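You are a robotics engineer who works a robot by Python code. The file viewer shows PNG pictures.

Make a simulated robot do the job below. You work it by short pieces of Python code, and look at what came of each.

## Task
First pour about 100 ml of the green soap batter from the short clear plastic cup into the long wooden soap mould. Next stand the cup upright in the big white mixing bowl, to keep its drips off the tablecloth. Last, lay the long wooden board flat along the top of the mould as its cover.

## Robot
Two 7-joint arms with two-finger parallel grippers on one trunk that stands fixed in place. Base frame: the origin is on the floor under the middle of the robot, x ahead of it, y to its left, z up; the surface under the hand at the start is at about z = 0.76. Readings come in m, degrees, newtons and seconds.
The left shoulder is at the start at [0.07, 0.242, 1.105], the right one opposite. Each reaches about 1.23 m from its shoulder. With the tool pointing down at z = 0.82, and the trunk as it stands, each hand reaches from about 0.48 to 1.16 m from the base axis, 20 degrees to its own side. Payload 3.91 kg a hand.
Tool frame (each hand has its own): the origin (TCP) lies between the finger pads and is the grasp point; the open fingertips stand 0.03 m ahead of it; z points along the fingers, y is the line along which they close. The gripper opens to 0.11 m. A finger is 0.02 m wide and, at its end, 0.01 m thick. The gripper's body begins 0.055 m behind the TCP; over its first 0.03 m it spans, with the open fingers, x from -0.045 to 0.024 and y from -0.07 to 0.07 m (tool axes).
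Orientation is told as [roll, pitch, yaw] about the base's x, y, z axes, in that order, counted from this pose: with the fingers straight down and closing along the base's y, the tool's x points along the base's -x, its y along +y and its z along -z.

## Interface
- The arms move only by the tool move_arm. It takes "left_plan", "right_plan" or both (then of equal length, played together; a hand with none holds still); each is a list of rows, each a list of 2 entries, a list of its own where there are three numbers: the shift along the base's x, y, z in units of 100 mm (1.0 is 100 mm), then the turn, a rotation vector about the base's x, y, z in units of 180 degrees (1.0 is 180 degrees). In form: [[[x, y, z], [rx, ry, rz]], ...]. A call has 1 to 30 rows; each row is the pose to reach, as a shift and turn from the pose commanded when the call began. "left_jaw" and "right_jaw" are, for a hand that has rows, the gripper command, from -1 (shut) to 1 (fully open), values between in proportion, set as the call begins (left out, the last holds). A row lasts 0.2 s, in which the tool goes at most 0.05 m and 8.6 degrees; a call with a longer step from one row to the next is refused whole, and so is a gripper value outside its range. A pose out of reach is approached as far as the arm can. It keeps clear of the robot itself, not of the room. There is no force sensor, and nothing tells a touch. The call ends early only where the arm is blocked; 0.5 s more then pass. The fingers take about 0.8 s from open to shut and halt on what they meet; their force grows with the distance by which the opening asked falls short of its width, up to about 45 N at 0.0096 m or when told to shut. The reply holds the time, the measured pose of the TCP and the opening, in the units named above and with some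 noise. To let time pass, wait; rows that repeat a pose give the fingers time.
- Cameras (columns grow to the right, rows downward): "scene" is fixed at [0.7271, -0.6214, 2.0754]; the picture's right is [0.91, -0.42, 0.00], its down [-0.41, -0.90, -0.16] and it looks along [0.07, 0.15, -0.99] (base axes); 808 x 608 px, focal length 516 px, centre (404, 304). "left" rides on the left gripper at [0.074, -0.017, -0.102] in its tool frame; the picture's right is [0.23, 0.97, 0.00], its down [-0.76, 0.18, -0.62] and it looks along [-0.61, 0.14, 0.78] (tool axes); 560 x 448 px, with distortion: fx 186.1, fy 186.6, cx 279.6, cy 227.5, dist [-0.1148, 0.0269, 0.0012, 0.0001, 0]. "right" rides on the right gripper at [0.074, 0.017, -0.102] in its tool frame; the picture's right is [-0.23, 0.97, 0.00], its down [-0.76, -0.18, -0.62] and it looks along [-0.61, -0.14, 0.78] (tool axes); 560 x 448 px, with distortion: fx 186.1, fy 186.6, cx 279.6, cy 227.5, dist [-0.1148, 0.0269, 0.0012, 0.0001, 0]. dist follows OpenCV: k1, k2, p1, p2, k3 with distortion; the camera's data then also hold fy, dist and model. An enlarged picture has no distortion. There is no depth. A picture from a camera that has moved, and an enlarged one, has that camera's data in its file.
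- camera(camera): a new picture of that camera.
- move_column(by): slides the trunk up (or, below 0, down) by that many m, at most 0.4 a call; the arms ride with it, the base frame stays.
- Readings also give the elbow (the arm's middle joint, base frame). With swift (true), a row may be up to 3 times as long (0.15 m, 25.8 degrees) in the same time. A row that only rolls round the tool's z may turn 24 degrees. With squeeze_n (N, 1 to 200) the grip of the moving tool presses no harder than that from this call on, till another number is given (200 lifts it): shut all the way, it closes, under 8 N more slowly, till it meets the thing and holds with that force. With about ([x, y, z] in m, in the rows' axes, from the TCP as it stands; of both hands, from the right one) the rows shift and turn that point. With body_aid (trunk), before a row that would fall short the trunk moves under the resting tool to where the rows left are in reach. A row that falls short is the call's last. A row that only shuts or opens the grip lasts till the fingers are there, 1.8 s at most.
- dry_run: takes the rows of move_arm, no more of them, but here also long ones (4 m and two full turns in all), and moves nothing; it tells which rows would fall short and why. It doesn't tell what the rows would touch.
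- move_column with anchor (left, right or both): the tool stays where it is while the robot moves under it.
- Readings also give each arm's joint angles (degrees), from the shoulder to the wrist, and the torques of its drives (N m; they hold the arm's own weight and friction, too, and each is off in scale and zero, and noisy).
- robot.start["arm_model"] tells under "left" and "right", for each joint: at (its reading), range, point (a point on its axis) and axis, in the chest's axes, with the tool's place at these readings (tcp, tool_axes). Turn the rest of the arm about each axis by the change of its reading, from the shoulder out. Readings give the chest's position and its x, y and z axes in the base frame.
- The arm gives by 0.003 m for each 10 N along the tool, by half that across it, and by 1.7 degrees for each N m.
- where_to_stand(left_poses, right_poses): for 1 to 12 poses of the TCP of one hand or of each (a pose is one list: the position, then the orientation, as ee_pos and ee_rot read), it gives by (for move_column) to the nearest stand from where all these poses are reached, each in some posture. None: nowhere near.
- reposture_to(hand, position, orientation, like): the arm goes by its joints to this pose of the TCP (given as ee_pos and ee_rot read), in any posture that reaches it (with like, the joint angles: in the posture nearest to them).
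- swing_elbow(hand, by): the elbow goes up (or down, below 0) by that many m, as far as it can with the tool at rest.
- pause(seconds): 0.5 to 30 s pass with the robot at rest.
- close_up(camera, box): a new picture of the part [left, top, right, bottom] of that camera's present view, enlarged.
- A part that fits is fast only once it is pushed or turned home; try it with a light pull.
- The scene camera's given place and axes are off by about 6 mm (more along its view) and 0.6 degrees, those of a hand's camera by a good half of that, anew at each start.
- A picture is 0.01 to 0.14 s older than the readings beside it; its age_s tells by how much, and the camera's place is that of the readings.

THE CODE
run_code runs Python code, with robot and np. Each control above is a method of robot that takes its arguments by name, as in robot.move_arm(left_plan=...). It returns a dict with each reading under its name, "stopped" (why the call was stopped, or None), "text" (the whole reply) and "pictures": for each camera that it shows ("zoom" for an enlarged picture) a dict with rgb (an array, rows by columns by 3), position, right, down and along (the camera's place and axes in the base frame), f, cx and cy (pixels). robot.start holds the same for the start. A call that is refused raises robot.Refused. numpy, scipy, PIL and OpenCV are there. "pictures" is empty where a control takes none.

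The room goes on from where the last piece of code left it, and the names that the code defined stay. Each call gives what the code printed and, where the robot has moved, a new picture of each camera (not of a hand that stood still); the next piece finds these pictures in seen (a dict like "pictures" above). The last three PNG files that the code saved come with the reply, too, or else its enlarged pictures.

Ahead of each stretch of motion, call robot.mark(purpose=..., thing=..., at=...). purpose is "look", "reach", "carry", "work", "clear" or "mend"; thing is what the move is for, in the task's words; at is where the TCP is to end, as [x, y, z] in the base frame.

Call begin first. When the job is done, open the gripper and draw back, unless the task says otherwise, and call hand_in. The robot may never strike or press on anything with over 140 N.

Request:
begin()

```text
The code runs in /workdir/runs/start0.
time_s: 0.0
left_ee_pos: [0.6361, -0.0843, 1.1824]
left_ee_rot: [0.1, 0.0, 0.1]
left_width: 0.1103
left_joint angles: [93.9, 17.0, -63.8, 104.3, 100.8, -115.2, 90.6]
left_joint torques: [62.3, 4.4, 16.73, -2.58, -0.54, -0.18, -0.44]
left_elbow: [0.5936, 0.3669, 1.1558]
right_ee_pos: [0.5703, -0.6269, 1.1642]
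right_ee_rot: [-0.1, 0.0, 0.0]
right_width: 0.1099
right_joint angles: [7.4, 108.7, 6.7, 108.1, 111.9, -97.0, 19.4]
right_joint torques: [18.52, 43.09, 19.04, -4.23, -0.04, 0.03, -0.01]
right_elbow: [0.0841, -0.7528, 1.288]
trunk travel left (down, up): [-0.55, 0.39]
chest position: [0.0082, -0.0049, 1.1046]
chest axes: [[1.0, 0.0002, -0.0078], [-0.0002, 1.0, 0.0043], [0.0078, -0.0043, 1.0]]
at 0 s; pictures: scene, right, left
```

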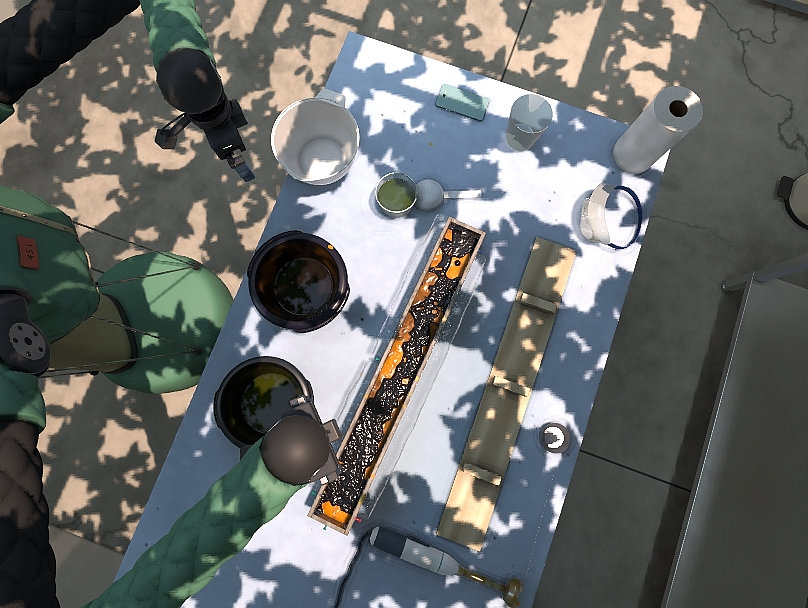

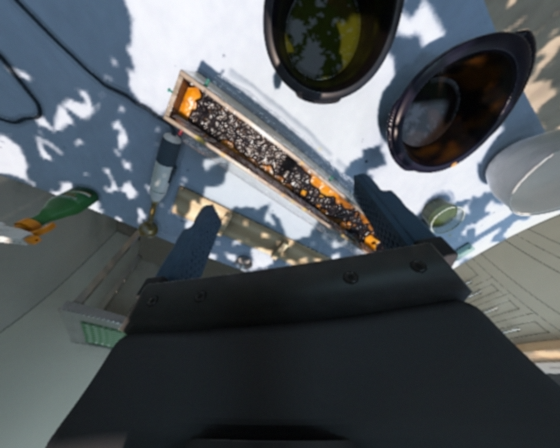

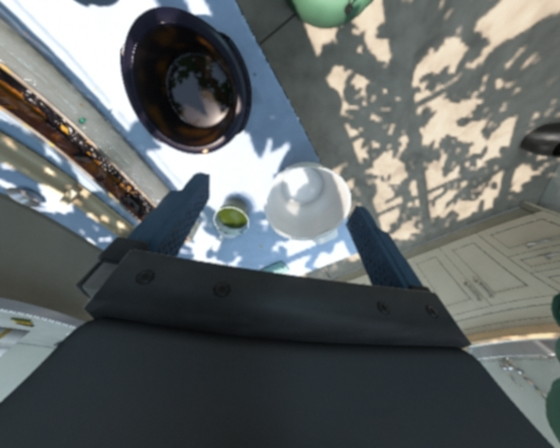

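```python
import numpy as np, cv2, json
from PIL import Image
S=robot.start
print(S.keys())
for k,v in S['pictures'].items():
    print(k,{kk:(vv if kk!='rgb' else vv.shape) for kk,vv in v.items()})
print(S['arm_model'])
print(S['text'])
z1=robot.close_up(camera='scene',box=[340,140,500,260])
z2=robot.close_up(camera='scene',box=[260,70,420,190])
z3=robot.close_up(camera='scene',box=[260,200,660,560])
print({kk:(vv if kk!='rgb' else vv.shape) for kk,vv in z1['pictures']['zoom'].items()})
```

```text
dict_keys(['stopped', 'text', 'time_s', 'left_ee_pos', 'left_ee_rot', 'left_width', 'left_joint angles', 'left_joint torques', 'left_elbow', 'right_ee_pos', 'right_ee_rot', 'right_width', 'right_joint angles', 'right_joint torques', 'right_elbow', 'trunk travel left (down, up)', 'chest position', 'chest axes', 'pictures', 'arm_model'])
scene {'position': array([ 0.7271, -0.6214,  2.0754]), 'right': array([ 0.9082, -0.4184,  0.    ]), 'down': array([-0.413 , -0.8965, -0.1604]), 'along': array([ 0.0671,  0.1457, -0.9871]), 'f': 516.0, 'cx': 404.0, 'cy': 304.0, 'age_s': 0.037, 'rgb': (608, 808, 3)}
right {'position': array([ 0.497 , -0.6109,  1.266 ]), 'right': array([0.2261, 0.9741, 0.0011]), 'down': array([ 0.762 , -0.1775,  0.6227]), 'along': array([ 0.6067, -0.1399, -0.7824]), 'f': 186.1, 'cx': 279.6, 'cy': 227.5, 'fy': 186.6, 'dist': array([-1.148e-01,  2.690e-02,  1.200e-03,  1.000e-04,  0.000e+00]), 'model': 'radial', 'age_s': 0.037, 'rgb': (448, 560, 3)}
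left {'position': array([ 0.5632, -0.1033,  1.2837]), 'right': array([-2.285e-01,  9.735e-01,  8.000e-04]), 'down': array([0.7615, 0.1782, 0.6232]), 'along': array([ 0.6066,  0.143 , -0.782 ]), 'f': 186.1, 'cx': 279.6, 'cy': 227.5, 'fy': 186.6, 'dist': array([-1.148e-01,  2.690e-02,  1.200e-03,  1.000e-04,  0.000e+00]), 'model': 'radial', 'age_s': 0.045, 'rgb': (448, 560, 3)}
{'left': {'at': [93.9, 17.04, -63.76, 104.32, 100.81, -115.22, 90.57], 'range': [[-66.0, 170.0], [-23.0, 147.0], [-147.0, 147.0], [2.0, 144.0], [-164.0, 164.0], [-115.0, 115.0], [-172.0, 172.0]], 'point': [[0.0614, 0.1606, 0.0005], [0.0614, 0.2473, 0.0002], [0.216, 0.2949, 0.0117], [0.5854, 0.3742, 0.0559], [0.6195, 0.2328, 0.1318], [0.6147, -0.0732, 0.2786], [0.6155, -0.0736, 0.2236]], 'axis': [[0.0, -1.0, 0.0043], [-0.0758, 0.0043, 0.9971], [-0.9533, -0.2934, -0.0712], [0.1971, -0.4265, -0.8828], [0.0142, 0.9016, -0.4324], [-0.9999, 0.0086, -0.0149], [-0.0148, 0.0072, 0.9999]], 'slides': [False, False, False, False, False, False, False], 'tcp': [0.6175, -0.0746, 0.0886], 'tool_axes': [[-0.9999, -0.0013, -0.0148], [-0.0012, 1.0, -0.0072], [0.0148, -0.0072, -0.9999]]}, 'right': {'at': [7.41, 108.68, 6.68, 108.12, 111.91, -96.96, 19.39], 'range': [[-66.0, 170.0], [-23.0, 147.0], [-147.0, 147.0], [2.0, 144.0], [-164.0, 164.0], [-115.0, 115.0], [-172.0, 172.0]], 'point': [[0.0614, -0.1511, 0.0019], [0.0614, -0.2377, 0.0022], [0.0543, -0.3912, 0.0544], [0.0736, -0.7479, 0.1851], [0.2325, -0.728, 0.2204], [0.5497, -0.6158, 0.2655], [0.5506, -0.6163, 0.2105]], 'axis': [[0.0, -1.0, 0.0043], [-0.9906, -0.0006, -0.1366], [-0.0438, -0.946, 0.3213], [-0.2438, 0.322, 0.9148], [0.9344, 0.3305, 0.1326], [0.3319, -0.9432, 0.0125], [0.015, -0.008, -0.9999]], 'slides': [False, False, False, False, False, False, False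], 'tcp': [0.5526, -0.6173, 0.0755], 'tool_axes': [[-0.9999, -0.0001, -0.015], [0.0, 1.0, -0.008], [0.015, -0.008, -0.9999]]}}
time_s: 0.0
left_ee_pos: [0.6361, -0.0843, 1.1824]
left_ee_rot: [0.1, 0.0, 0.1]
left_width: 0.1103
left_joint angles: [93.9, 17.0, -63.8, 104.3, 100.8, -115.2, 90.6]
left_joint torques: [62.3, 4.4, 16.73, -2.58, -0.54, -0.18, -0.44]
left_elbow: [0.5936, 0.3669, 1.1558]
right_ee_pos: [0.5703, -0.6269, 1.1642]
right_ee_rot: [-0.1, 0.0, 0.0]
right_width: 0.1099
right_joint angles: [7.4, 108.7, 6.7, 108.1, 111.9, -97.0, 19.4]
right_joint torques: [18.52, 43.09, 19.04, -4.23, -0.04, 0.03, -0.01]
right_elbow: [0.0841, -0.7528, 1.288]
trunk travel left (down, up): [-0.55, 0.39]
chest position: [0.0082, -0.0049, 1.1046]
chest axes: [[1.0, 0.0002, -0.0078], [-0.0002, 1.0, 0.0043], [0.0078, -0.0043, 1.0]]
{'position': array([ 0.7271, -0.6214,  2.0754]), 'right': array([ 0.9082, -0.4184,  0.    ]), 'down': array([-0.413 , -0.8965, -0.1604]), 'along': array([ 0.0671,  0.1457, -0.9871]), 'f': 2605.7, 'cx': 323.2, 'cy': 829.2, 'age_s': 0.037, 'rgb': (608, 808, 3)}
at 0 s; pictures: 002_zoom.png, 003_zoom.png, 004_zoom.png
```

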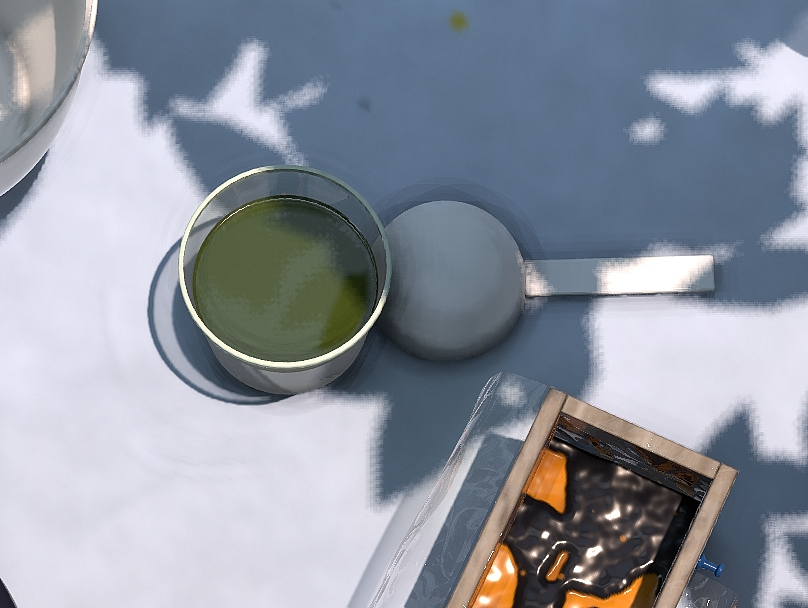

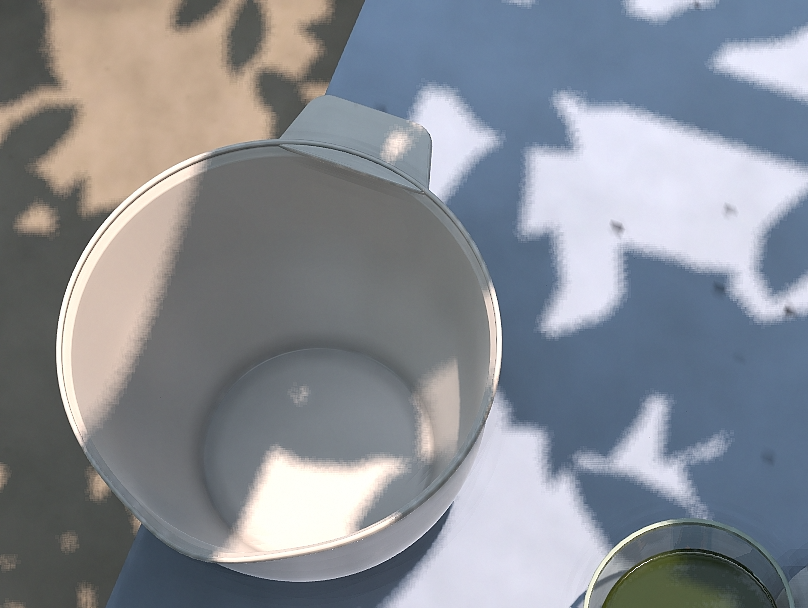

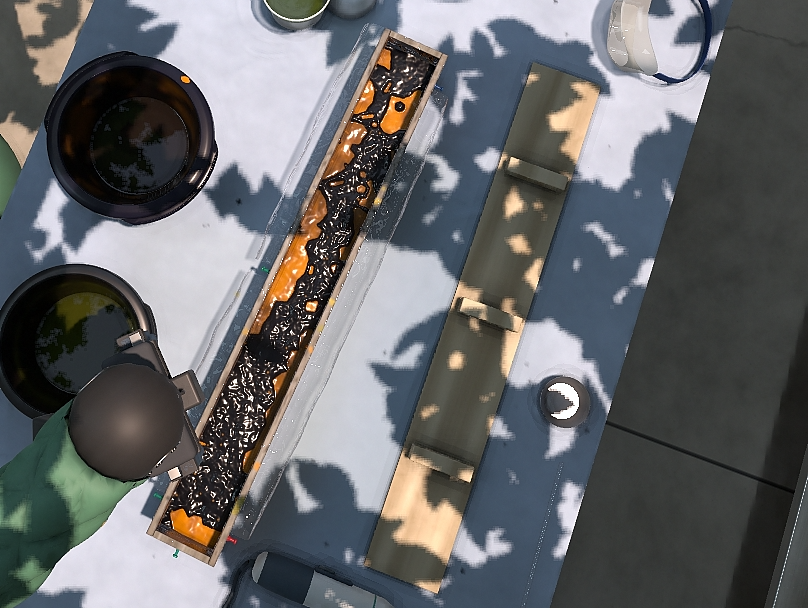

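```python
Z={}
Z['cup']=z1['pictures']['zoom'];Z['bowl']=z2['pictures']['zoom'];Z['all']=z3['pictures']['zoom']
Z['top']=robot.close_up(camera='scene',box=[420,200,600,335])['pictures']['zoom']
Z['mid']=robot.close_up(camera='scene',box=[430,330,570,435])['pictures']['zoom']
Z['bot']=robot.close_up(camera='scene',box=[300,420,520,585])['pictures']['zoom']
```

```text
at 0 s; pictures: 005_zoom.png, 006_zoom.png, 007_zoom.png
```

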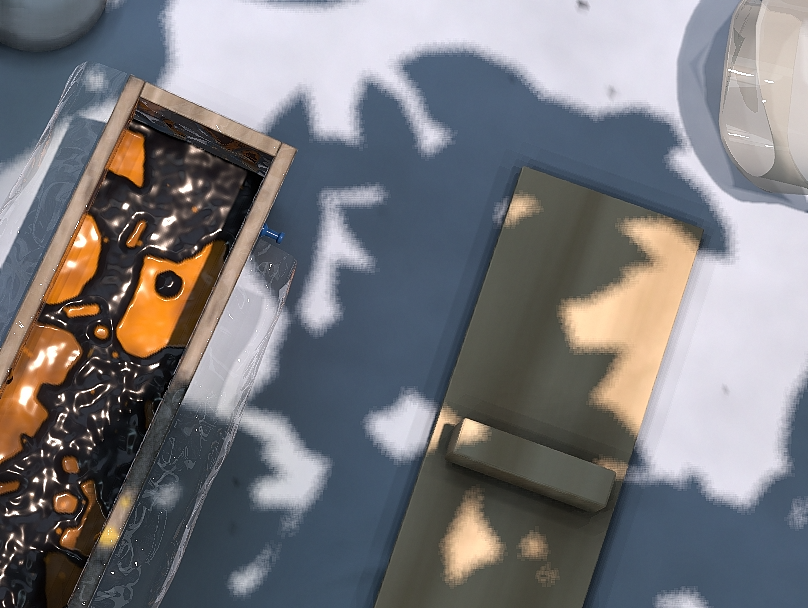

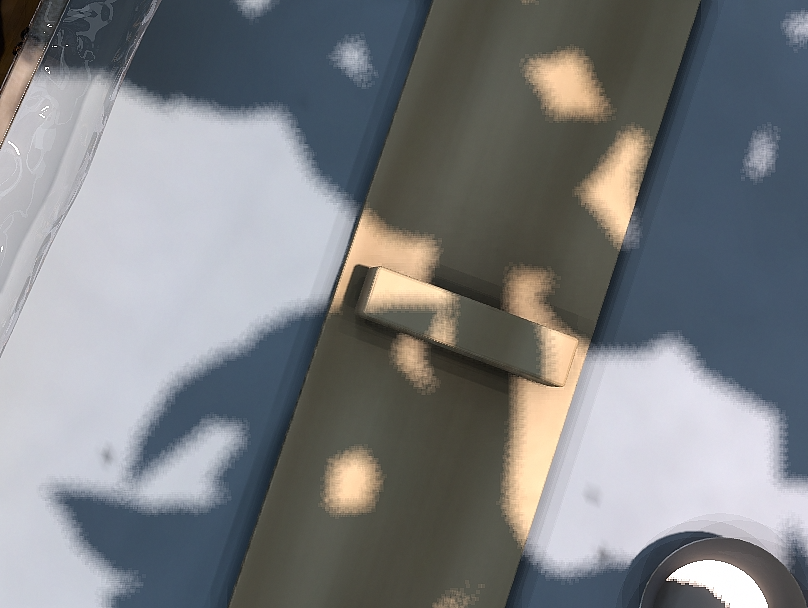

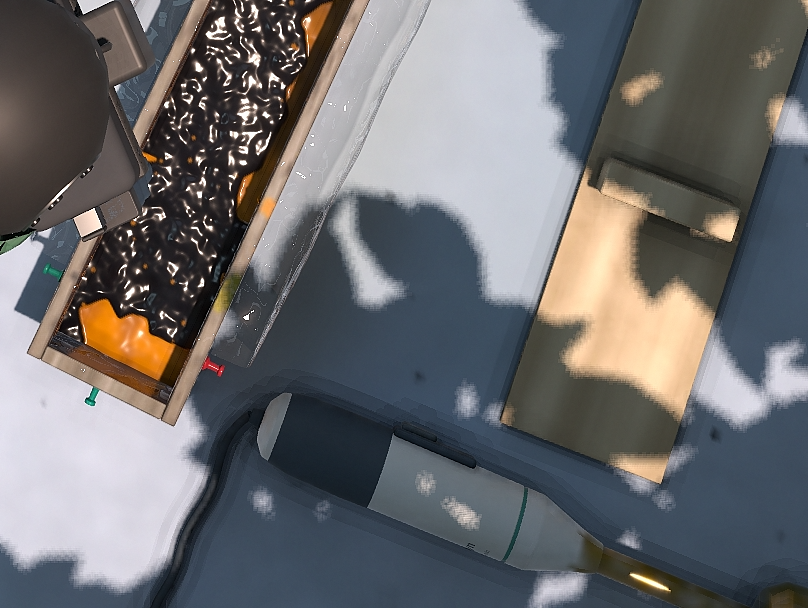

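```python
Z['Lcup']=robot.close_up(camera='left',box=[195,180,275,244])['pictures']['zoom']
Z['Lbowl']=robot.close_up(camera='left',box=[250,150,370,246])['pictures']['zoom']
Z['Rmould']=robot.close_up(camera='right',box=[140,55,400,280])['pictures']['zoom']
for k in ['Lcup','Lbowl','Rmould']:
    print({kk:(vv if kk!='rgb' else vv.shape) for kk,vv in Z[k].items()})
```

```text
{'position': array([ 0.5632, -0.1033,  1.2837]), 'right': array([-2.285e-01,  9.735e-01,  8.000e-04]), 'down': array([0.7615, 0.1782, 0.6232]), 'along': array([ 0.6066,  0.143 , -0.782 ]), 'f': 1257.6, 'cx': 590.7, 'cy': 331.2, 'age_s': 0.045, 'rgb': (445, 560, 3)}
{'position': array([ 0.5632, -0.1033,  1.2837]), 'right': array([-2.285e-01,  9.735e-01,  8.000e-04]), 'down': array([0.7615, 0.1782, 0.6232]), 'along': array([ 0.6066,  0.143 , -0.782 ]), 'f': 827.4, 'cx': 136.5, 'cy': 361.2, 'age_s': 0.045, 'rgb': (445, 560, 3)}
{'position': array([ 0.497 , -0.6109,  1.266 ]), 'right': array([0.2261, 0.9741, 0.0011]), 'down': array([ 0.762 , -0.1775,  0.6227]), 'along': array([ 0.6067, -0.1399, -0.7824]), 'f': 328.0, 'cx': 299.9, 'cy': 346.5, 'age_s': 0.037, 'rgb': (445, 560, 3)}
at 0 s; pictures: 008_zoom.png, 009_zoom.png, 010_zoom.png
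```

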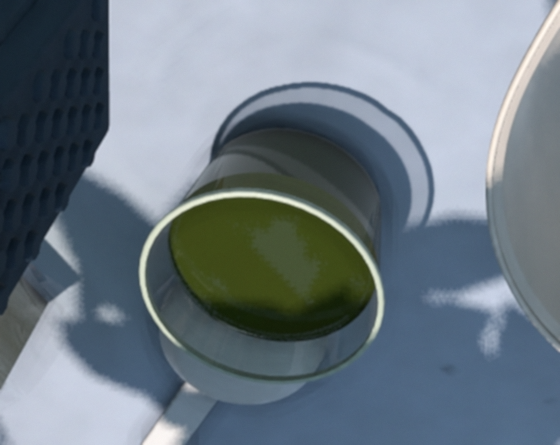

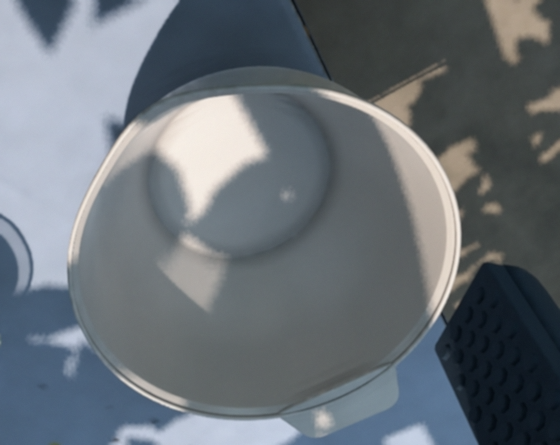

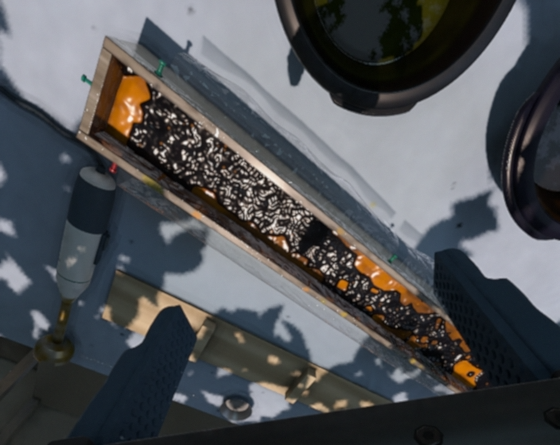

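```python
from scipy.optimize import least_squares
from scipy.spatial.transform import Rotation as Rot
np.set_printoptions(precision=4,suppress=True,linewidth=160)
def ray(c,u,v):
    if 'dist' in c:
        K=np.array([[c['f'],0,c['cx']],[0,c['fy'],c['cy']],[0,0,1.]])
        p=cv2.undistortPointsIter(np.array([[[u,v]]],float),K,np.array(c['dist']),None,None,(cv2.TERM_CRITERIA_COUNT|cv2.TERM_CRITERIA_EPS,100,1e-9))[0,0]
        x,y=p
    else:
        x=(u-c['cx'])/c['f'];y=(v-c['cy'])/c['f']
    d=c['along']+x*c['right']+y*c['down']
    return np.array(c['position']),d/np.linalg.norm(d)
def onz(c,u,v,z):
    o,d=ray(c,u,v);return o+d*(z-o[2])/d[2]
def proj(c,P):
    P=np.atleast_2d(P)-c['position']
    X=P@c['right'];Y=P@c['down'];W=P@c['along']
    x=X/W;y=Y/W
    if 'dist' in c:
        k1,k2,p1,p2,k3=c['dist'];r2=x*x+y*y
        g=1+k1*r2+k2*r2*r2+k3*r2**3
        xd=x*g+2*p1*x*y+p2*(r2+2*x*x);yd=y*g+p1*(r2+2*y*y)+2*p2*x*y
        return np.c_[c['f']*xd+c['cx'],c['fy']*yd+c['cy']]
    return np.c_[c['f']*x+c['cx'],c['f']*y+c['cy']]
def tri(*obs):
    A=np.zeros((3,3));b=np.zeros(3);rs=[]
    for c,u,v in obs:
        o,d=ray(c,u,v);M=np.eye(3)-np.outer(d,d);A+=M;b+=M@o;rs.append((o,M))
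    P=np.linalg.solve(A,b)
    return P,[float(np.linalg.norm(M@(P-o))) for o,M in rs]
print('mould near corners')
print(tri((Z['bot'],27,353),(Z['Rmould'],105,36)))
print(tri((Z['bot'],174,426),(Z['Rmould'],77,136)))
print('green pin',tri((Z['bot'],90,403),(Z['Rmould'],83,78)))
print('green pin2',tri((Z['bot'],47,269),(Z['Rmould'],162,63)))
print('board corner',tri((Z['bot'],501,423),(Z['Rmould'],117,269)))
print('board corner',tri((Z['bot'],661,484),(Z['Rmould'],102,318)))
def fitcircle(obs,x0):
    def res(p):
        r=[]
        for c,pts in obs:
            for u,v in pts:
                P=onz(c,u,v,p[2]);r.append(np.hypot(P[0]-p[0],P[1]-p[1])-p[3])
        return r
    s=least_squares(res,x0);return s.x,np.std(s.fun)
rimS=[(181,266),(285,168),(389,268),(287,368),(210,195),(358,195),(358,341),(212,338)]
rimL=[(142,272),(245,193),(381,303),(280,379),(180,205),(340,225),(345,365),(185,350)]
print('rim',fitcircle([(Z['cup'],rimS),(Z['Lcup'],rimL)],[.9,-.2,.85,.05]))
liqS=[(193,283),(285,197),(377,285),(230,214),(345,219)]
liqL=[(169,240),(285,340),(215,315),(350,322),(374,290)]
print('liq',fitcircle([(Z['cup'],liqS),(Z['Lcup'],liqL)],[.9,-.2,.85,.05]))
bS=[(285,394),(235,379),(335,380),(215,357)]
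bL=[(285,128),(235,142),(340,143),(370,175)]
print('base',fitcircle([(Z['cup'],bS),(Z['Lcup'],bL)],[.9,-.2,.76,.04]))
bwS=[(57,345),(280,140),(502,345),(110,215),(450,212),(85,460)]
bwL=[(461,235),(245,421),(400,125),(420,348),(130,385)]
print('bowl rim',fitcircle([(Z['bowl'],bwS),(Z['Lbowl'],bwL)],[.7,0,.9,.1]))
bbS=[(203,450),(320,347),(432,450),(240,378),(395,372)]
bbL=[(148,170),(240,258),(333,170),(305,230),(175,230)]
print('bowl bottom',fitcircle([(Z['bowl'],bbS),(Z['Lbowl'],bbL)],[.7,0,.77,.05]))
```

```text
mould near corners
(array([ 0.4105, -0.7901,  0.8258]), [0.00687929229562296, 0.0068792922956230915])
(array([ 0.4779, -0.8655,  0.8347]), [0.006711870064480463, 0.00671187006448043])
green pin (array([ 0.4329, -0.8346,  0.8195]), [0.006902954896062762, 0.0069029548960627745])
green pin2 (array([ 0.4417, -0.747 ,  0.827 ]), [0.007605992856530198, 0.00760599285653013])
board corner (array([ 0.6568, -0.9671,  0.7574]), [0.007011112165648437, 0.007011112165648884])
board corner (array([ 0.7351, -1.0429,  0.7646]), [0.006412668316224677, 0.006412668316224792])
rim (array([ 0.9149, -0.171 ,  0.8418,  0.052 ]), np.float64(0.002987702796712726))
liq (array([ 0.9147, -0.1693,  0.8189,  0.0456]), np.float64(0.0029505667512836507))
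base (array([ 0.9191, -0.1674,  0.7958,  0.057 ]), np.float64(0.0024380698900762984))
bowl rim (array([0.782 , 0.0138, 0.9078, 0.1059]), np.float64(0.002584820683640188))
bowl bottom (array([0.7841, 0.0175, 0.7836, 0.0593]), np.float64(0.0030105183893384454))
at 0 s; pictures: none, as the robot has not moved
```

```python
def zoom(name,cam,box):
    Z[name]=robot.close_up(camera=cam,box=box)['pictures']['zoom'];return Z[name]
def Rtool(rot):
    return Rot.from_euler('xyz',rot,degrees=True).as_matrix()@np.diag([-1.,1,-1])
zoom('SL','scene',[145,70,305,190]);zoom('SR','scene',[240,385,380,490])
zoom('Lall','left',[0,0,280,224])
for h,k in (('left','SL'),('right','SR')):
    R=Rtool(S[h+'_ee_rot']);p=np.array(S[h+'_ee_pos'])
    for q in ([0,0.055,0.03],[0,-0.055,0.03],[0,0,0],[0.074,-0.017 if h=='left' else 0.017,-0.102],[0,0,-0.19]):
        print(h,q,proj(Z[k],p+R@np.array(q)), proj(S['pictures'][h],p+R@np.array(q)) if q[2]>=0 else '')
```

```text
left [0, 0.055, 0.03] [[439.064  275.1714]] [[344.1025 212.1873]]
left [0, -0.055, 0.03] [[548.39   523.7751]] [[213.1223 185.4375]]
left [0, 0, 0] [[468.0446 361.0941]] [[282.1925 221.2435]]
left [0.074, -0.017, -0.102] [[175.9032 347.5699]] 
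left [0, 0, -0.19] [[262.8426  57.2324]] 
right [0, 0.055, 0.03] [[421.8979  84.8571]] [[349.1501 184.9738]]
right [0, -0.055, 0.03] [[563.2229 417.4404]] [[218.0672 211.6929]]
right [0, 0, 0] [[476.7099 257.2605]] [[280.8892 220.5668]]
right [0.074, 0.017, -0.102] [[132.7772 347.8029]] 
right [0, 0, -0.19] [[350.395  320.1513]]
at 0 s; pictures: 011_zoom.png, 012_zoom.png, 013_zoom.png
```

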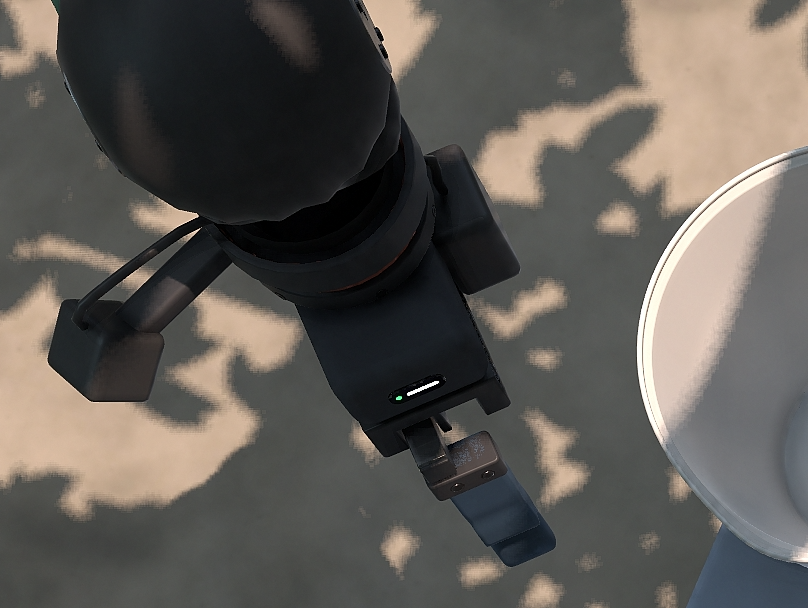

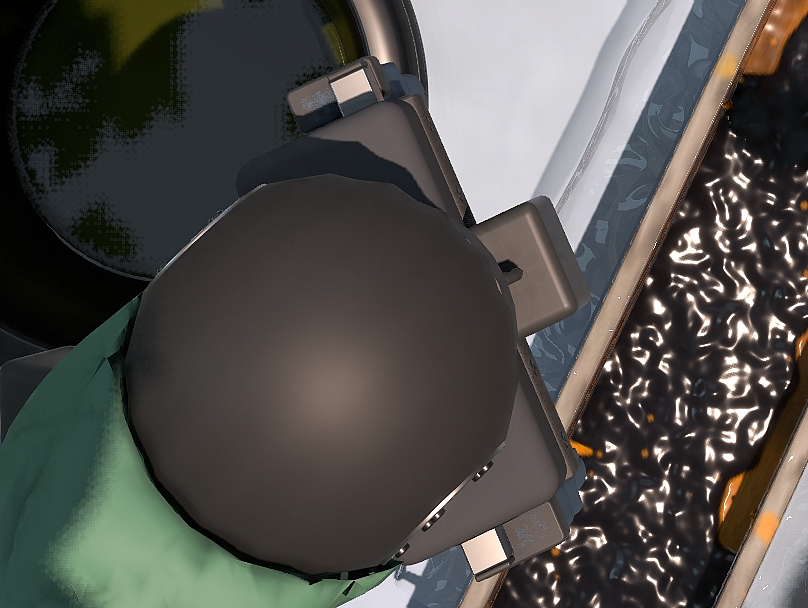

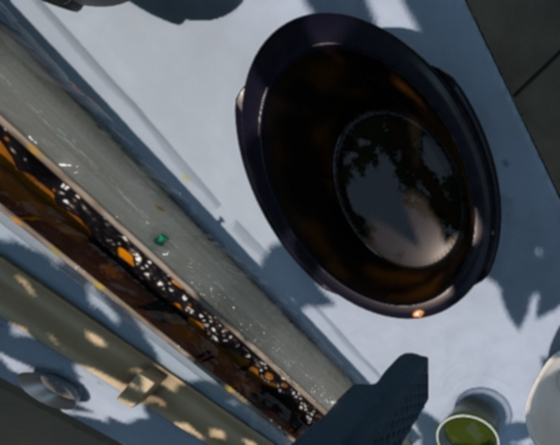

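```python
zoom('Lf1','left',[125,160,250,260]);zoom('Lf2','left',[320,195,445,295]);zoom('Rcup','right',[400,170,500,250])
R=Rtool(S['left_ee_rot']);p=np.array(S['left_ee_pos'])
for k,s in (('Lf1',-1),('Lf2',1)):
    for q in ([0.01,0.055,0.03],[-0.01,0.055,0.03],[0.01,0.065,0.03],[0.01,0.055,0],[-0.01,0.055,0],[0.01,0.055,0.02],[-0.01,0.055,0.02]):
        q=np.array(q)*[1,s,1];print(k,q,proj(Z[k],p+R@q))
```

```text
Lf1 [ 0.01  -0.055  0.03 ] [[407.4503  79.6613]]
Lf1 [-0.01  -0.055  0.03 ] [[406.8878 174.5469]]
Lf1 [ 0.01  -0.065  0.03 ] [[350.6167  67.4815]]
Lf1 [ 0.01  -0.055  0.   ] [[350.532  157.3923]]
Lf1 [-0.01  -0.055  0.   ] [[355.4126 262.5863]]
Lf1 [ 0.01  -0.055  0.02 ] [[390.7965 102.4047]]
Lf1 [-0.01  -0.055  0.02 ] [[391.6449 200.6171]]
Lf2 [0.01  0.055 0.03 ] [[119.1254  46.3979]]
Lf2 [-0.01   0.055  0.03 ] [[ 77.9351 122.4098]]
Lf2 [0.01  0.065 0.03 ] [[163.4282  55.8923]]
Lf2 [0.01  0.055 0.   ] [[170.3646 135.3461]]
Lf2 [-0.01   0.055  0.   ] [[117.824  216.3899]]
Lf2 [0.01  0.055 0.02 ] [[134.3426  72.814 ]]
Lf2 [-0.01   0.055  0.02 ] [[ 89.8945 150.5867]]
at 0 s; pictures: 014_zoom.png, 015_zoom.png, 016_zoom.png
```

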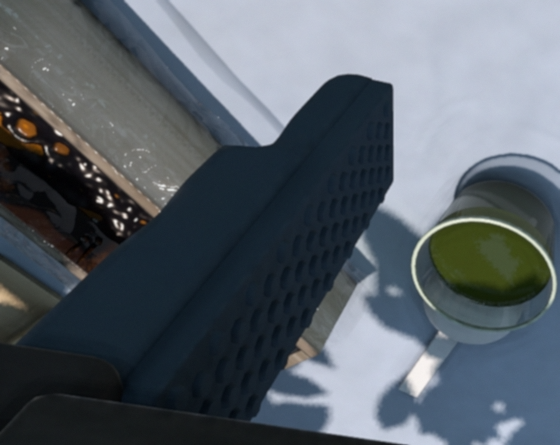

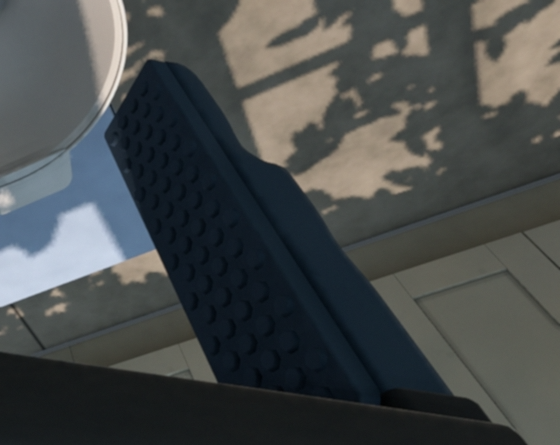

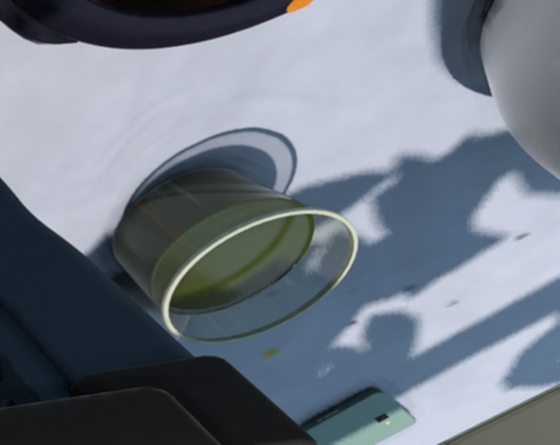

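```python
zoom('Rf1','right',[115,195,240,295]);zoom('Rf2','right',[315,160,440,260]);zoom('Sphone','scene',[400,70,560,190])
R=Rtool(S['right_ee_rot']);p=np.array(S['right_ee_pos'])
for k,s in (('Rf1',-1),('Rf2',1)):
    for q in ([0.01,0.055,0.03],[-0.01,0.055,0.03],[0.01,0.065,0.03],[0.01,0.055,0],[-0.01,0.055,0],[0.01,0.055,0.02],[-0.01,0.055,0.02]):
        q=np.array(q)*[1,s,1];print(k,q,proj(Z[k],p+R@q))
```

```text
Rf1 [ 0.01  -0.055  0.03 ] [[450.2562  44.4401]]
Rf1 [-0.01  -0.055  0.03 ] [[490.4119 120.5655]]
Rf1 [ 0.01  -0.065  0.03 ] [[405.8157  53.9637]]
Rf1 [ 0.01  -0.055  0.   ] [[401.6835 132.8689]]
Rf1 [-0.01  -0.055  0.   ] [[452.7801 214.0954]]
Rf1 [ 0.01  -0.055  0.02 ] [[435.8306  70.7025]]
Rf1 [-0.01  -0.055  0.02 ] [[479.1291 148.6078]]
Rf2 [0.01  0.055 0.03 ] [[141.4292  79.34  ]]
Rf2 [-0.01   0.055  0.03 ] [[140.8228 173.3532]]
Rf2 [0.01  0.065 0.03 ] [[197.714   67.2781]]
Rf2 [0.01  0.055 0.   ] [[200.8761 155.5941]]
Rf2 [-0.01   0.055  0.   ] [[194.376 259.88 ]]
Rf2 [0.01  0.055 0.02 ] [[158.8278 101.6575]]
Rf2 [-0.01   0.055  0.02 ] [[156.6845 198.9812]]
at 0 s; pictures: 017_zoom.png, 018_zoom.png, 019_zoom.png
```

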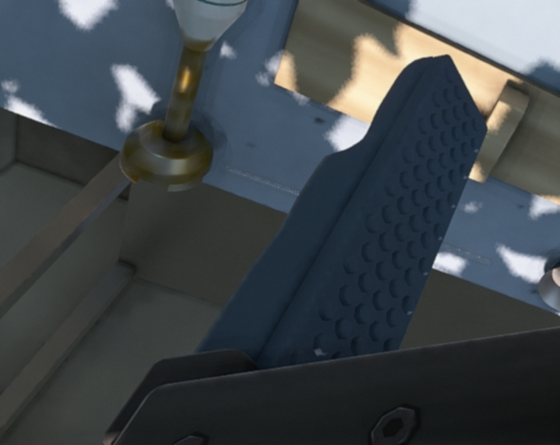

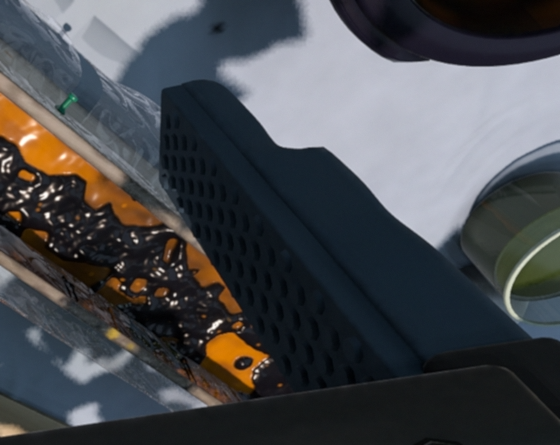

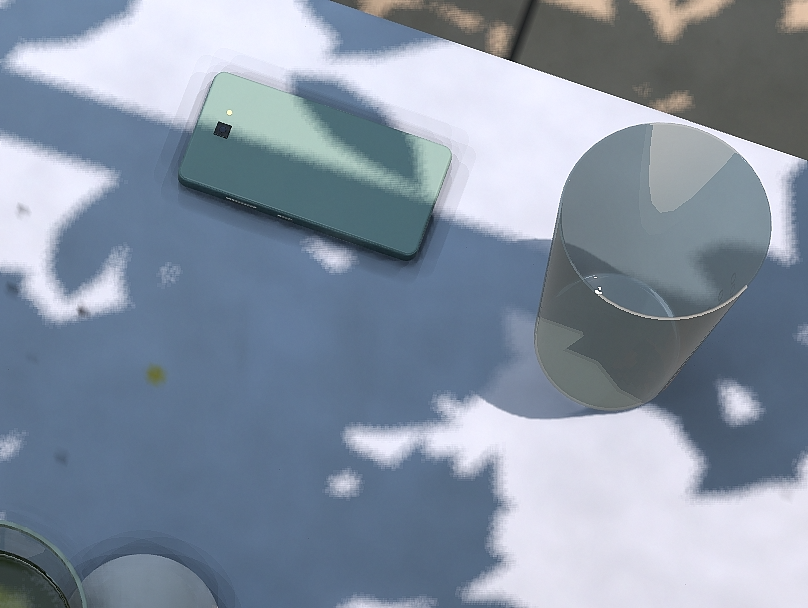

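```python
src={'cup':'S','bowl':'S','all':'S','top':'S','mid':'S','bot':'S','SL':'S','SR':'S','Sphone':'S',
     'Lcup':'L','Lbowl':'L','Lall':'L','Lf1':'L','Lf2':'L','Rmould':'R','Rcup':'R','Rf1':'R','Rf2':'R'}
def corr(c,e):
    # e: shift (3) and rotation (3) in the camera's own axes
    B=np.array([c['right'],c['down'],c['along']]).T
    u_,s_,vt=np.linalg.svd(B);B=u_@vt
    B2=B@Rot.from_rotvec(e[3:]).as_matrix()
    d=dict(c);d['position']=np.array(c['position'])+B@e[:3];d['right'],d['down'],d['along']=B2.T
    return d
pts={
'A':[('bot',27,353),('Rmould',105,36)],
'B':[('bot',174,426),('Rmould',77,136)],
'pin1':[('bot',90,403),('Rmould',83,78)],
'pin2':[('bot',47,269),('Rmould',162,63)],
'bd1':[('bot',501,423),('Rmould',117,269)],
'bd2':[('bot',661,484),('Rf1',274,83)],
'yel':[('Sphone',156,375),('Rcup',270,353)],
'lens':[('Sphone',222,130),('Rcup',383,420)],
'st1':[('Sphone',83,311),('Rcup',521,236)],
'st2':[('Sphone',61,458),('Lcup',447,369)],
'drop':[('all',186,79),('Lall',417,313),('Rcup',299,3)],
'pin3':[('all',260,270),('Lall',160,240),('Rf2',67,103)],
'lad1':[('cup',714,255),('Lf1',415,398)],
'lad2':[('cup',714,290),('Lf1',401,388)],
'dot':[('top',168,283),('Rf2',243,363)],
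}
circ={'rim':([('cup',rimS),('Lcup',rimL),('Rcup',[(166,305),(215,241),(300,212),(354,243),(300,310),(215,339)])],[.915,-.17,.84,.052]),
      'bowl':([('bowl',bwS),('Lbowl',bwL)],[.78,.014,.908,.106])}
fing=[('left','Lf1',-1,1,(392,84)),('left','Lf1',-1,-1,(393,181)),('left','Lf2',1,1,(149,60)),('left','Lf2',1,-1,(104,137)),
      ('right','Rf1',-1,1,(448,55)),('right','Rf1',-1,-1,(488,128)),('right','Rf2',1,1,(161,89)),('right','Rf2',1,-1,(160,176))]
names=list(pts)
x0=np.r_[np.zeros(18),[0.01,0.056,0.03],np.concatenate([tri(*[(Z[k],u,v) for k,u,v in pts[n]])[0] for n in names]),circ['rim'][1],circ['bowl'][1]]
def res(x):
    E={'S':x[0:6],'L':x[6:12],'R':x[12:18]};fg=x[18:21]
    C={k:corr(Z[k],E[src[k]]) for k in src}
    r=[E['S'][:3]/[.004,.004,.008],E['S'][3:]/np.radians(.45)]
    for k in 'LR': r+= [E[k][:3]/[.0025,.0025,.004],E[k][3:]/np.radians(.3)]
    r.append((fg-[.01,.055,.03])/[.001,.002,.002])
    for i,n in enumerate(names):
        P=x[21+3*i:24+3*i]
        for k,u,v in pts[n]: r.append((proj(C[k],P)[0]-[u,v])/2.0)
        if n in('yel','st1','st2'): r.append([(P[2]-.76)/.004])
    o=21+3*len(names)
    for j,n in enumerate(circ):
        p=x[o+4*j:o+4*j+4]
        for k,pp in circ[n][0]:
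            for u,v in pp:
                P=onz(C[k],u,v,p[2]);r.append([(np.hypot(P[0]-p[0],P[1]-p[1])-p[3])/(.001 if n=='rim' else .002)])
    for h,k,sy,sx,uv in fing:
        P=np.array(S[h+'_ee_pos'])+Rtool(S[h+'_ee_rot'])@(fg*[sx,sy,1]);r.append((proj(C[k],P)[0]-uv)/3)
    P=np.array(S['left_ee_pos'])+Rtool(S['left_ee_rot'])@np.array([0,-.063,.028]);r.append((proj(C['SL'],P)[0]-(530,555))/8)
    return np.concatenate(r)
s=least_squares(res,x0,loss='soft_l1',x_scale=0.01);x=s.x
print(s.cost,len(s.fun));print(x[:6],np.degrees(x[3:6]));print(x[6:12],np.degrees(x[9:12]));print(x[12:18],np.degrees(x[15:18]));print(x[18:21])
for i,n in enumerate(names):print(n,x[21+3*i:24+3*i])
print(x[-8:]);print(np.round(s.fun,1))
E={'S':x[0:6],'L':x[6:12],'R':x[12:18]}
```

```text
122.30417879039976 139
[ 0.0018 -0.0015  0.0072  0.0041  0.0045  0.0028] [0.2328 0.2595 0.1629]
[-0.0019 -0.0021  0.0052 -0.0011  0.0015 -0.0008] [-0.0615  0.0854 -0.0433]
[-0.0011 -0.0009 -0.0008 -0.0013 -0.0024 -0.0017] [-0.074  -0.1372 -0.0978]
[0.0097 0.057  0.0285]
A [ 0.4186 -0.7837  0.8411]
B [ 0.483  -0.8606  0.841 ]
pin1 [ 0.4396 -0.8284  0.8308]
pin2 [ 0.4467 -0.7447  0.8292]
bd1 [ 0.6606 -0.9656  0.7568]
bd2 [ 0.7385 -1.0409  0.7646]
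yel [ 1.0785 -0.0565  0.7596]
lens [1.1689 0.0514 0.7713]
st1 [0.9814 0.0274 0.7646]
st2 [ 1.0114 -0.078   0.7599]
drop [ 0.7178 -0.2398  0.8615]
pin3 [ 0.7067 -0.5305  0.8374]
lad1 [ 1.1419 -0.2339  0.7658]
lad2 [ 1.1351 -0.2495  0.7608]
dot [ 0.9884 -0.3933  0.8102]
[ 0.9239 -0.1688  0.8314  0.0521  0.7934  0.0213  0.8903  0.1076]
[  0.4  -0.4   0.9   0.5   0.6   0.4  -0.8  -0.9   1.3  -0.2   0.3  -0.1  -0.4  -0.3  -0.2  -0.2  -0.5  -0.3  -0.3   1.   -0.8   0.   -0.   -0.   -0.   -0.1
   0.1   0.1   0.1   0.   -0.   -0.   -0.    0.2  -0.2  -0.4  -0.2   0.   -0.1  -0.2  -0.1  -0.    0.1   0.1   0.    0.5   0.3   0.6  -0.3  -0.1   0.7   0.3
   0.8  -0.6 -77.9  -0.8 -30.2   0.5   1.2  -0.    0.4   0.3   0.3  -0.    0.2   0.6  -0.1   1.1   0.1  -0.3   2.1  -0.2   0.   -1.1   0.2   0.   -0.    0.1
   0.2   0.2   0.   -0.2  -0.2  -0.3   0.    0.    0.1  -0.   -0.2   0.2  -0.2   0.6   1.3   0.6   1.   -0.2   0.1  -0.5   0.1  -1.1   1.1   0.4   0.6   0.9
  -1.6  -0.2  -1.9  -0.2  -0.6  -1.4  -0.4  -0.3   0.3  -0.1  -0.3   0.7   0.    0.   -0.4   1.2  -0.4  -0.    0.1  -0.2  -0.2  -0.2   0.1   0.1  -0.4   0.2
  -0.   -0.1  -0.    0.1  -0.6  -0.3   0.8   0.1  -0.4]
at 0 s; pictures: none, as the robot has not moved
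```

```python
del pts['st1'];names=list(pts)
x0=np.r_[np.zeros(18),[0.01,0.056,0.03],np.concatenate([tri(*[(Z[k],u,v) for k,u,v in pts[n]])[0] for n in names]),circ['rim'][1],circ['bowl'][1]]
s=least_squares(res,x0,loss='soft_l1',x_scale=0.01);x=s.x
E={'S':x[0:6],'L':x[6:12],'R':x[12:18]};print(s.cost,E,x[18:21],x[-8:])
C={k:corr(Z[k],E[src[k]]) for k in src}
print('liq',fitcircle([(C['cup'],liqS),(C['Lcup'],liqL)],[.9,-.2,.85,.05]))
print('base',fitcircle([(C['cup'],bS),(C['Lcup'],bL)],[.9,-.2,.76,.04]))
print('bowl bottom',fitcircle([(C['bowl'],bbS),(C['Lbowl'],bbL)],[.7,0,.77,.05]))
M=[onz(C['bot'],27,353,.841),onz(C['bot'],174,426,.841),onz(C['top'],296,148,.841),onz(C['top'],131,75,.841)]
M=np.array(M);print('mould',M,M.mean(0),np.linalg.norm(M[0]-M[1]),np.linalg.norm(M[2]-M[3]),np.linalg.norm(M[0]-M[3]),np.linalg.norm(M[1]-M[2]))
d=M[3]+M[2]-M[0]-M[1];print(np.degrees(np.arctan2(d[1],d[0])))
Bd=np.array([onz(C['bot'],501,423,.767),onz(C['bot'],661,484,.767),onz(C['top'],703,229,.767),onz(C['top'],523,166,.767)])
print('board',Bd,Bd.mean(0),np.linalg.norm(Bd[0]-Bd[1]),np.linalg.norm(Bd[2]-Bd[3]),np.linalg.norm(Bd[0]-Bd[3]),np.linalg.norm(Bd[1]-Bd[2]))
d=Bd[3]+Bd[2]-Bd[0]-Bd[1];print(np.degrees(np.arctan2(d[1],d[0])))
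for z in (.785,.795,.805):
    Cl=np.array([onz(C['mid'],u,v,z) for u,v in [(380,266),(579,339),(563,386),(363,312)]]);print(z,Cl.mean(0),np.linalg.norm(Cl[0]-Cl[1]),np.linalg.norm(Cl[1]-Cl[2]))
print('ladle',onz(C['cup'],450,280,.775))
```

```text
14.501547351980198 {'S': array([ 0.0009, -0.0021,  0.0092,  0.0039,  0.0045,  0.0035]), 'L': array([-0.0018, -0.0021,  0.0051, -0.0011,  0.0009, -0.0007]), 'R': array([-0.0014, -0.0007, -0.001 , -0.0004, -0.0006, -0.0013])} [0.0097 0.057  0.0284] [ 0.923  -0.1688  0.8329  0.052   0.793   0.0209  0.8911  0.1074]
liq (array([ 0.9229, -0.1684,  0.8081,  0.0468]), np.float64(0.0003560209218560422))
base (array([ 0.9233, -0.1678,  0.7625,  0.0433]), np.float64(0.0006132839286412988))
bowl bottom (array([0.7938, 0.0225, 0.7655, 0.0613]), np.float64(0.0011738846107219084))
mould [[ 0.4182 -0.7822  0.841 ]
 [ 0.4828 -0.8589  0.841 ]
 [ 1.0783 -0.3592  0.841 ]
 [ 1.0143 -0.2834  0.841 ]] [ 0.7484 -0.5709  0.841 ] 0.1002500109713076 0.09928122538124277 0.7772371182542303 0.7774436262062762
39.960928104116064
board [[ 0.6603 -0.9613  0.767 ]
 [ 0.7377 -1.0384  0.767 ]
 [ 1.2918 -0.4866  0.767 ]
 [ 1.2145 -0.409   0.767 ]] [ 0.9761 -0.7238  0.767 ] 0.10923003613328372 0.10953066173726712 0.7824055005204207 0.7819413821040623
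44.89009778372756
0.785 [ 0.9772 -0.7241  0.785 ] 0.08921863343609719 0.021077732142265288
0.795 [ 0.9752 -0.7233  0.795 ] 0.08852252091830005 0.020913276886385
0.805 [ 0.9733 -0.7225  0.805 ] 0.08782640840050276 0.020748821630504958
ladle [ 1.0071 -0.1906  0.775 ]
at 0 s; pictures: none, as the robot has not moved
```

```python
from scipy.spatial.transform import Slerp
from scipy.interpolate import CubicSpline, PchipInterpolator
D0=np.diag([-1.,1,-1])
def Ryaw(y): return Rot.from_euler('z',y,degrees=True)
cmd={'left':[np.array(S['left_ee_pos']),Rot.identity()],'right':[np.array(S['right_ee_pos']),Rot.identity()]}
def rows(h,poses):
    p0,r0=cmd[h]
    return [[[float(a) for a in (p-p0)*10],[float(a) for a in (r*r0.inv()).as_rotvec()/np.pi]] for p,r in poses]
cupc=np.array([0.923,-0.1686,0.833]);bowlc=np.array([0.7935,0.0215,0.765])
ax=np.array([np.cos(np.radians(40)),np.sin(np.radians(40)),0]);ay=np.array([-ax[1],ax[0],0]);UP=np.array([0,0,1.])
mc=np.array([0.7484,-0.5709,0.841])
def tiltR(th,yaw=40): return Ryaw(yaw)*Rot.from_euler('y',-th,degrees=True)
print(tiltR(38).as_matrix()@D0)
lip=mc+0.22*ax+UP*0.068
def tcp_for_lip(th,lip,off=np.array([0.052,0,-0.003])): return lip-tiltR(th).as_matrix()@D0@off
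poses=[(cupc-0.05*ax+UP*0.07,Ryaw(40)),(cupc,Ryaw(40)),(cupc+UP*0.12,Ryaw(40)),(tcp_for_lip(15,lip+UP*.015),tiltR(15)),(tcp_for_lip(40,lip),tiltR(40)),(tcp_for_lip(50,lip),tiltR(50)),(tcp_for_lip(0,lip+UP*.03),tiltR(0)),(bowlc+UP*.23,Ryaw(40)),(bowlc+UP*.073,Ryaw(40))]
print(robot.dry_run(left_plan=rows('left',poses))['text'])
bc=np.array([0.9755,-0.7235,0.80])
for yw in (-45.1,):
    poses=[(bc+UP*.12,Ryaw(yw)),(bc,Ryaw(yw)),(bc+UP*.12,Ryaw(yw)),(mc+UP*.07,Ryaw(yw-5)),(mc+UP*.04,Ryaw(yw-5))]
    print(robot.dry_run(right_plan=rows('right',poses))['text'])
```

```text
[[-0.6037 -0.6428  0.4716]
 [-0.5065  0.766   0.3957]
 [-0.6157  0.     -0.788 ]]
left hand would fall short: row 4, 5, 6, 7, 8 (row 4: joint 2 at its end (1 is at the shoulder); short by 0.072 m and 5.0 degrees; another posture of the arm reaches the last pose; with body_aid the robot looks for a place from which the rows are in reach)
right hand would fall short: row 1, 2, 3 (row 1: joint 1, 2 at its end (1 is at the shoulder); short by 0.028 m and 3.0 degrees; another posture of the arm reaches the last pose; with body_aid the robot looks for a place from which the rows are in reach)
at 0 s; pictures: scene
```

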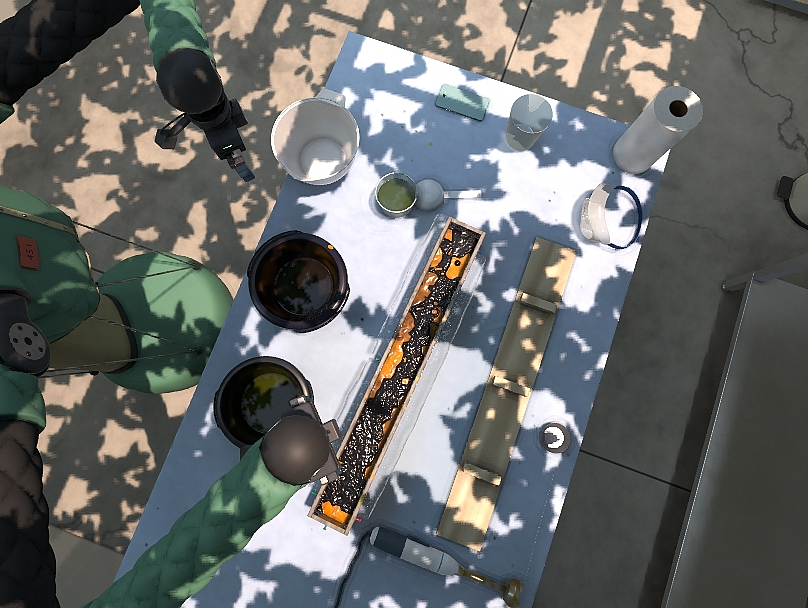

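```python
Lp=(np.array([0.58,0.20,1.18]),Rot.identity())
poses=[(np.array([0.80,-0.30,1.02]),Ryaw(30)),(cupc-0.05*ax+UP*0.07,Ryaw(40)),(cupc,Ryaw(40)),(cupc+UP*0.12,Ryaw(40)),(tcp_for_lip(15,lip+UP*.015),tiltR(15)),(tcp_for_lip(40,lip),tiltR(40)),(tcp_for_lip(50,lip),tiltR(50)),(tcp_for_lip(0,lip+UP*.03),tiltR(0)),(bowlc+UP*.23,Ryaw(40)),(bowlc+UP*.073,Ryaw(40)),(bowlc+UP*.2,Ryaw(40))]
for tl in (0,10,15,20):
    pp=poses+[(bc+UP*.12,tiltR(tl,-45)),(bc,tiltR(tl,-45)),(bc+UP*.12,tiltR(tl,-45)),(mc+UP*.07,tiltR(tl,-50)),(mc+UP*.04,tiltR(tl,-50))]
    print(tl,robot.dry_run(right_plan=rows('right',pp),left_plan=rows('left',[Lp]*len(pp)))['text'])
```

```text
0 right hand would fall short: row 2, 3, 4, 5, 9, 10, 11, 12, 13, 14 (row 2: joint 1, 2 at its end (1 is at the shoulder); short by 0.021 m and 1.0 degrees; another posture of the arm reaches the last pose; with body_aid the robot looks for a place from which the rows are in reach)
10 right hand would fall short: row 2, 3, 4, 5, 9, 10, 11, 12, 13, 14 (row 2: joint 1, 2 at its end (1 is at the shoulder); short by 0.021 m and 1.0 degrees; another posture of the arm reaches the last pose; with body_aid the robot looks for a place from which the rows are in reach)
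15 right hand would fall short: row 2, 3, 4, 5, 9, 10, 11, 12, 13, 14 (row 2: joint 1, 2 at its end (1 is at the shoulder); short by 0.021 m and 1.0 degrees; another posture of the arm reaches the last pose; with body_aid the robot looks for a place from which the rows are in reach)
20 right hand would fall short: row 2, 3, 4, 5, 9, 10, 11, 12, 13, 14 (row 2: joint 1, 2 at its end (1 is at the shoulder); short by 0.021 m and 1.0 degrees; another posture of the arm reaches the last pose; with body_aid the robot looks for a place from which the rows are in reach)
at 0 s; pictures: scene
```

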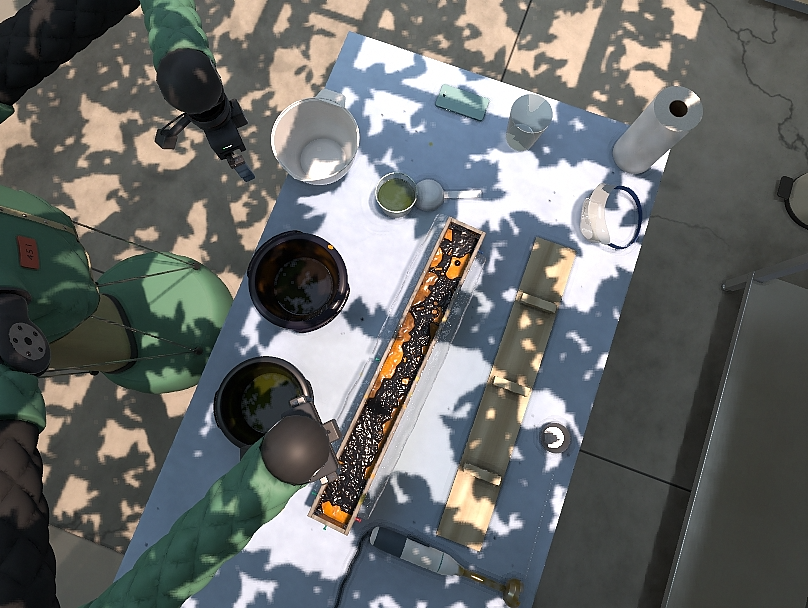

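```python
AM=S['arm_model']
def fk(h,q,rd=S):
    m=AM[h];R=np.eye(3);t=np.zeros(3);P=[]
    for i in range(7):
        a=np.array(m['axis'][i]);a/=np.linalg.norm(a);p=np.array(m['point'][i])
        P.append(R@p+t)
        Ri=Rot.from_rotvec(a*np.radians(q[i]-m['at'][i])).as_matrix()
        t=R@(p-Ri@p)+t;R=R@Ri
    Rc=np.array(rd['chest axes']).T;pc=np.array(rd['chest position'])
    return Rc@(R@np.array(m['tcp'])+t)+pc,Rc@R@np.array(m['tool_axes']).T,np.array([Rc@p+pc for p in P])
print(fk('right',S['right_joint angles']))
def ik(h,p,r,q0,w=1e-4):
    lo,hi=np.array(AM[h]['range']).T
    Rt=r.as_matrix()@D0
    def f(q):
        pp,RR,_=fk(h,q);return np.r_[(pp-p),0.3*Rot.from_matrix(RR@Rt.T).as_rotvec(),w*np.radians(q-q0)*10]
    s=least_squares(f,np.clip(q0,lo+1,hi-1),bounds=(lo,hi));return s.x,np.linalg.norm(s.fun[:6])
pA=np.array([0.84,-0.25,1.00]);rA=Ryaw(40)
rng=np.random.default_rng(0);sol=[]
lo,hi=np.array(AM['right']['range']).T
for i in range(40):
    q,e=ik('right',pA,rA,rng.uniform(lo,hi))
    if e<1e-3: sol.append(q)
for q in sorted(sol,key=lambda q:q[0]): print(np.round(q),fk('right',q)[2][3],np.round(np.min(np.r_[q-lo,hi-q])))
```

```text
(array([ 0.5615, -0.6226,  1.1734]), array([[-1.    ,  0.0002,  0.0069],
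       [ 0.0002,  1.    , -0.0044],
       [-0.0069, -0.0044, -1.0001]]), array([[ 0.0696, -0.156 ,  1.1054],
       [ 0.0697, -0.2426,  1.1053],
       [ 0.063 , -0.3963,  1.1569],
       [ 0.0834, -0.7535,  1.2861],
       [ 0.2426, -0.7338,  1.3203],
       [ 0.5601, -0.6218,  1.3634],
       [ 0.5606, -0.6221,  1.3084]]))
[-66. 139.  64.  92. 108. -80.   5.] [ 0.4669 -0.5752  1.265 ] 0.0
[-52. 147.  41.  92. 123. -67.  -1.] [ 0.456  -0.5166  1.3691] 0.0
[  72.   38.  -53.   92.   75. -115.    6.] [ 0.4976 -0.5539  0.9875] 0.0
[  72.   38.  -53.   92.   75. -115.    6.] [ 0.4976 -0.5539  0.9875] 0.0
[  72.   38.  -53.   92.   75. -115.    6.] [ 0.4976 -0.554   0.9875] 0.0
[  72.   38.  -53.   92.   75. -115.    6.] [ 0.4976 -0.554   0.9875] 0.0
[  72.   38.  -53.   92.   75. -115.    6.] [ 0.4976 -0.554   0.9876] 0.0
[  83.   43.  -71.   92.  -95.  105. -172.] [ 0.4887 -0.5846  1.0669] 0.0
[  84.   43.  -72.   92.  -94.  104. -172.] [ 0.4881 -0.5858  1.0721] 0.0
[ 90.  44. -81.  92.  90. -99.   8.] [ 0.4836 -0.5928  1.1122] 16.0
[  96.   44.  -89.   92.  -86.   95. -172.] [ 0.4797 -0.5948  1.1473] 0.0
[100.  44. -95.  92.  97. -92.   8.] [ 0.477  -0.5943  1.1714] 23.0
at 0 s; pictures: none, as the robot has not moved
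```

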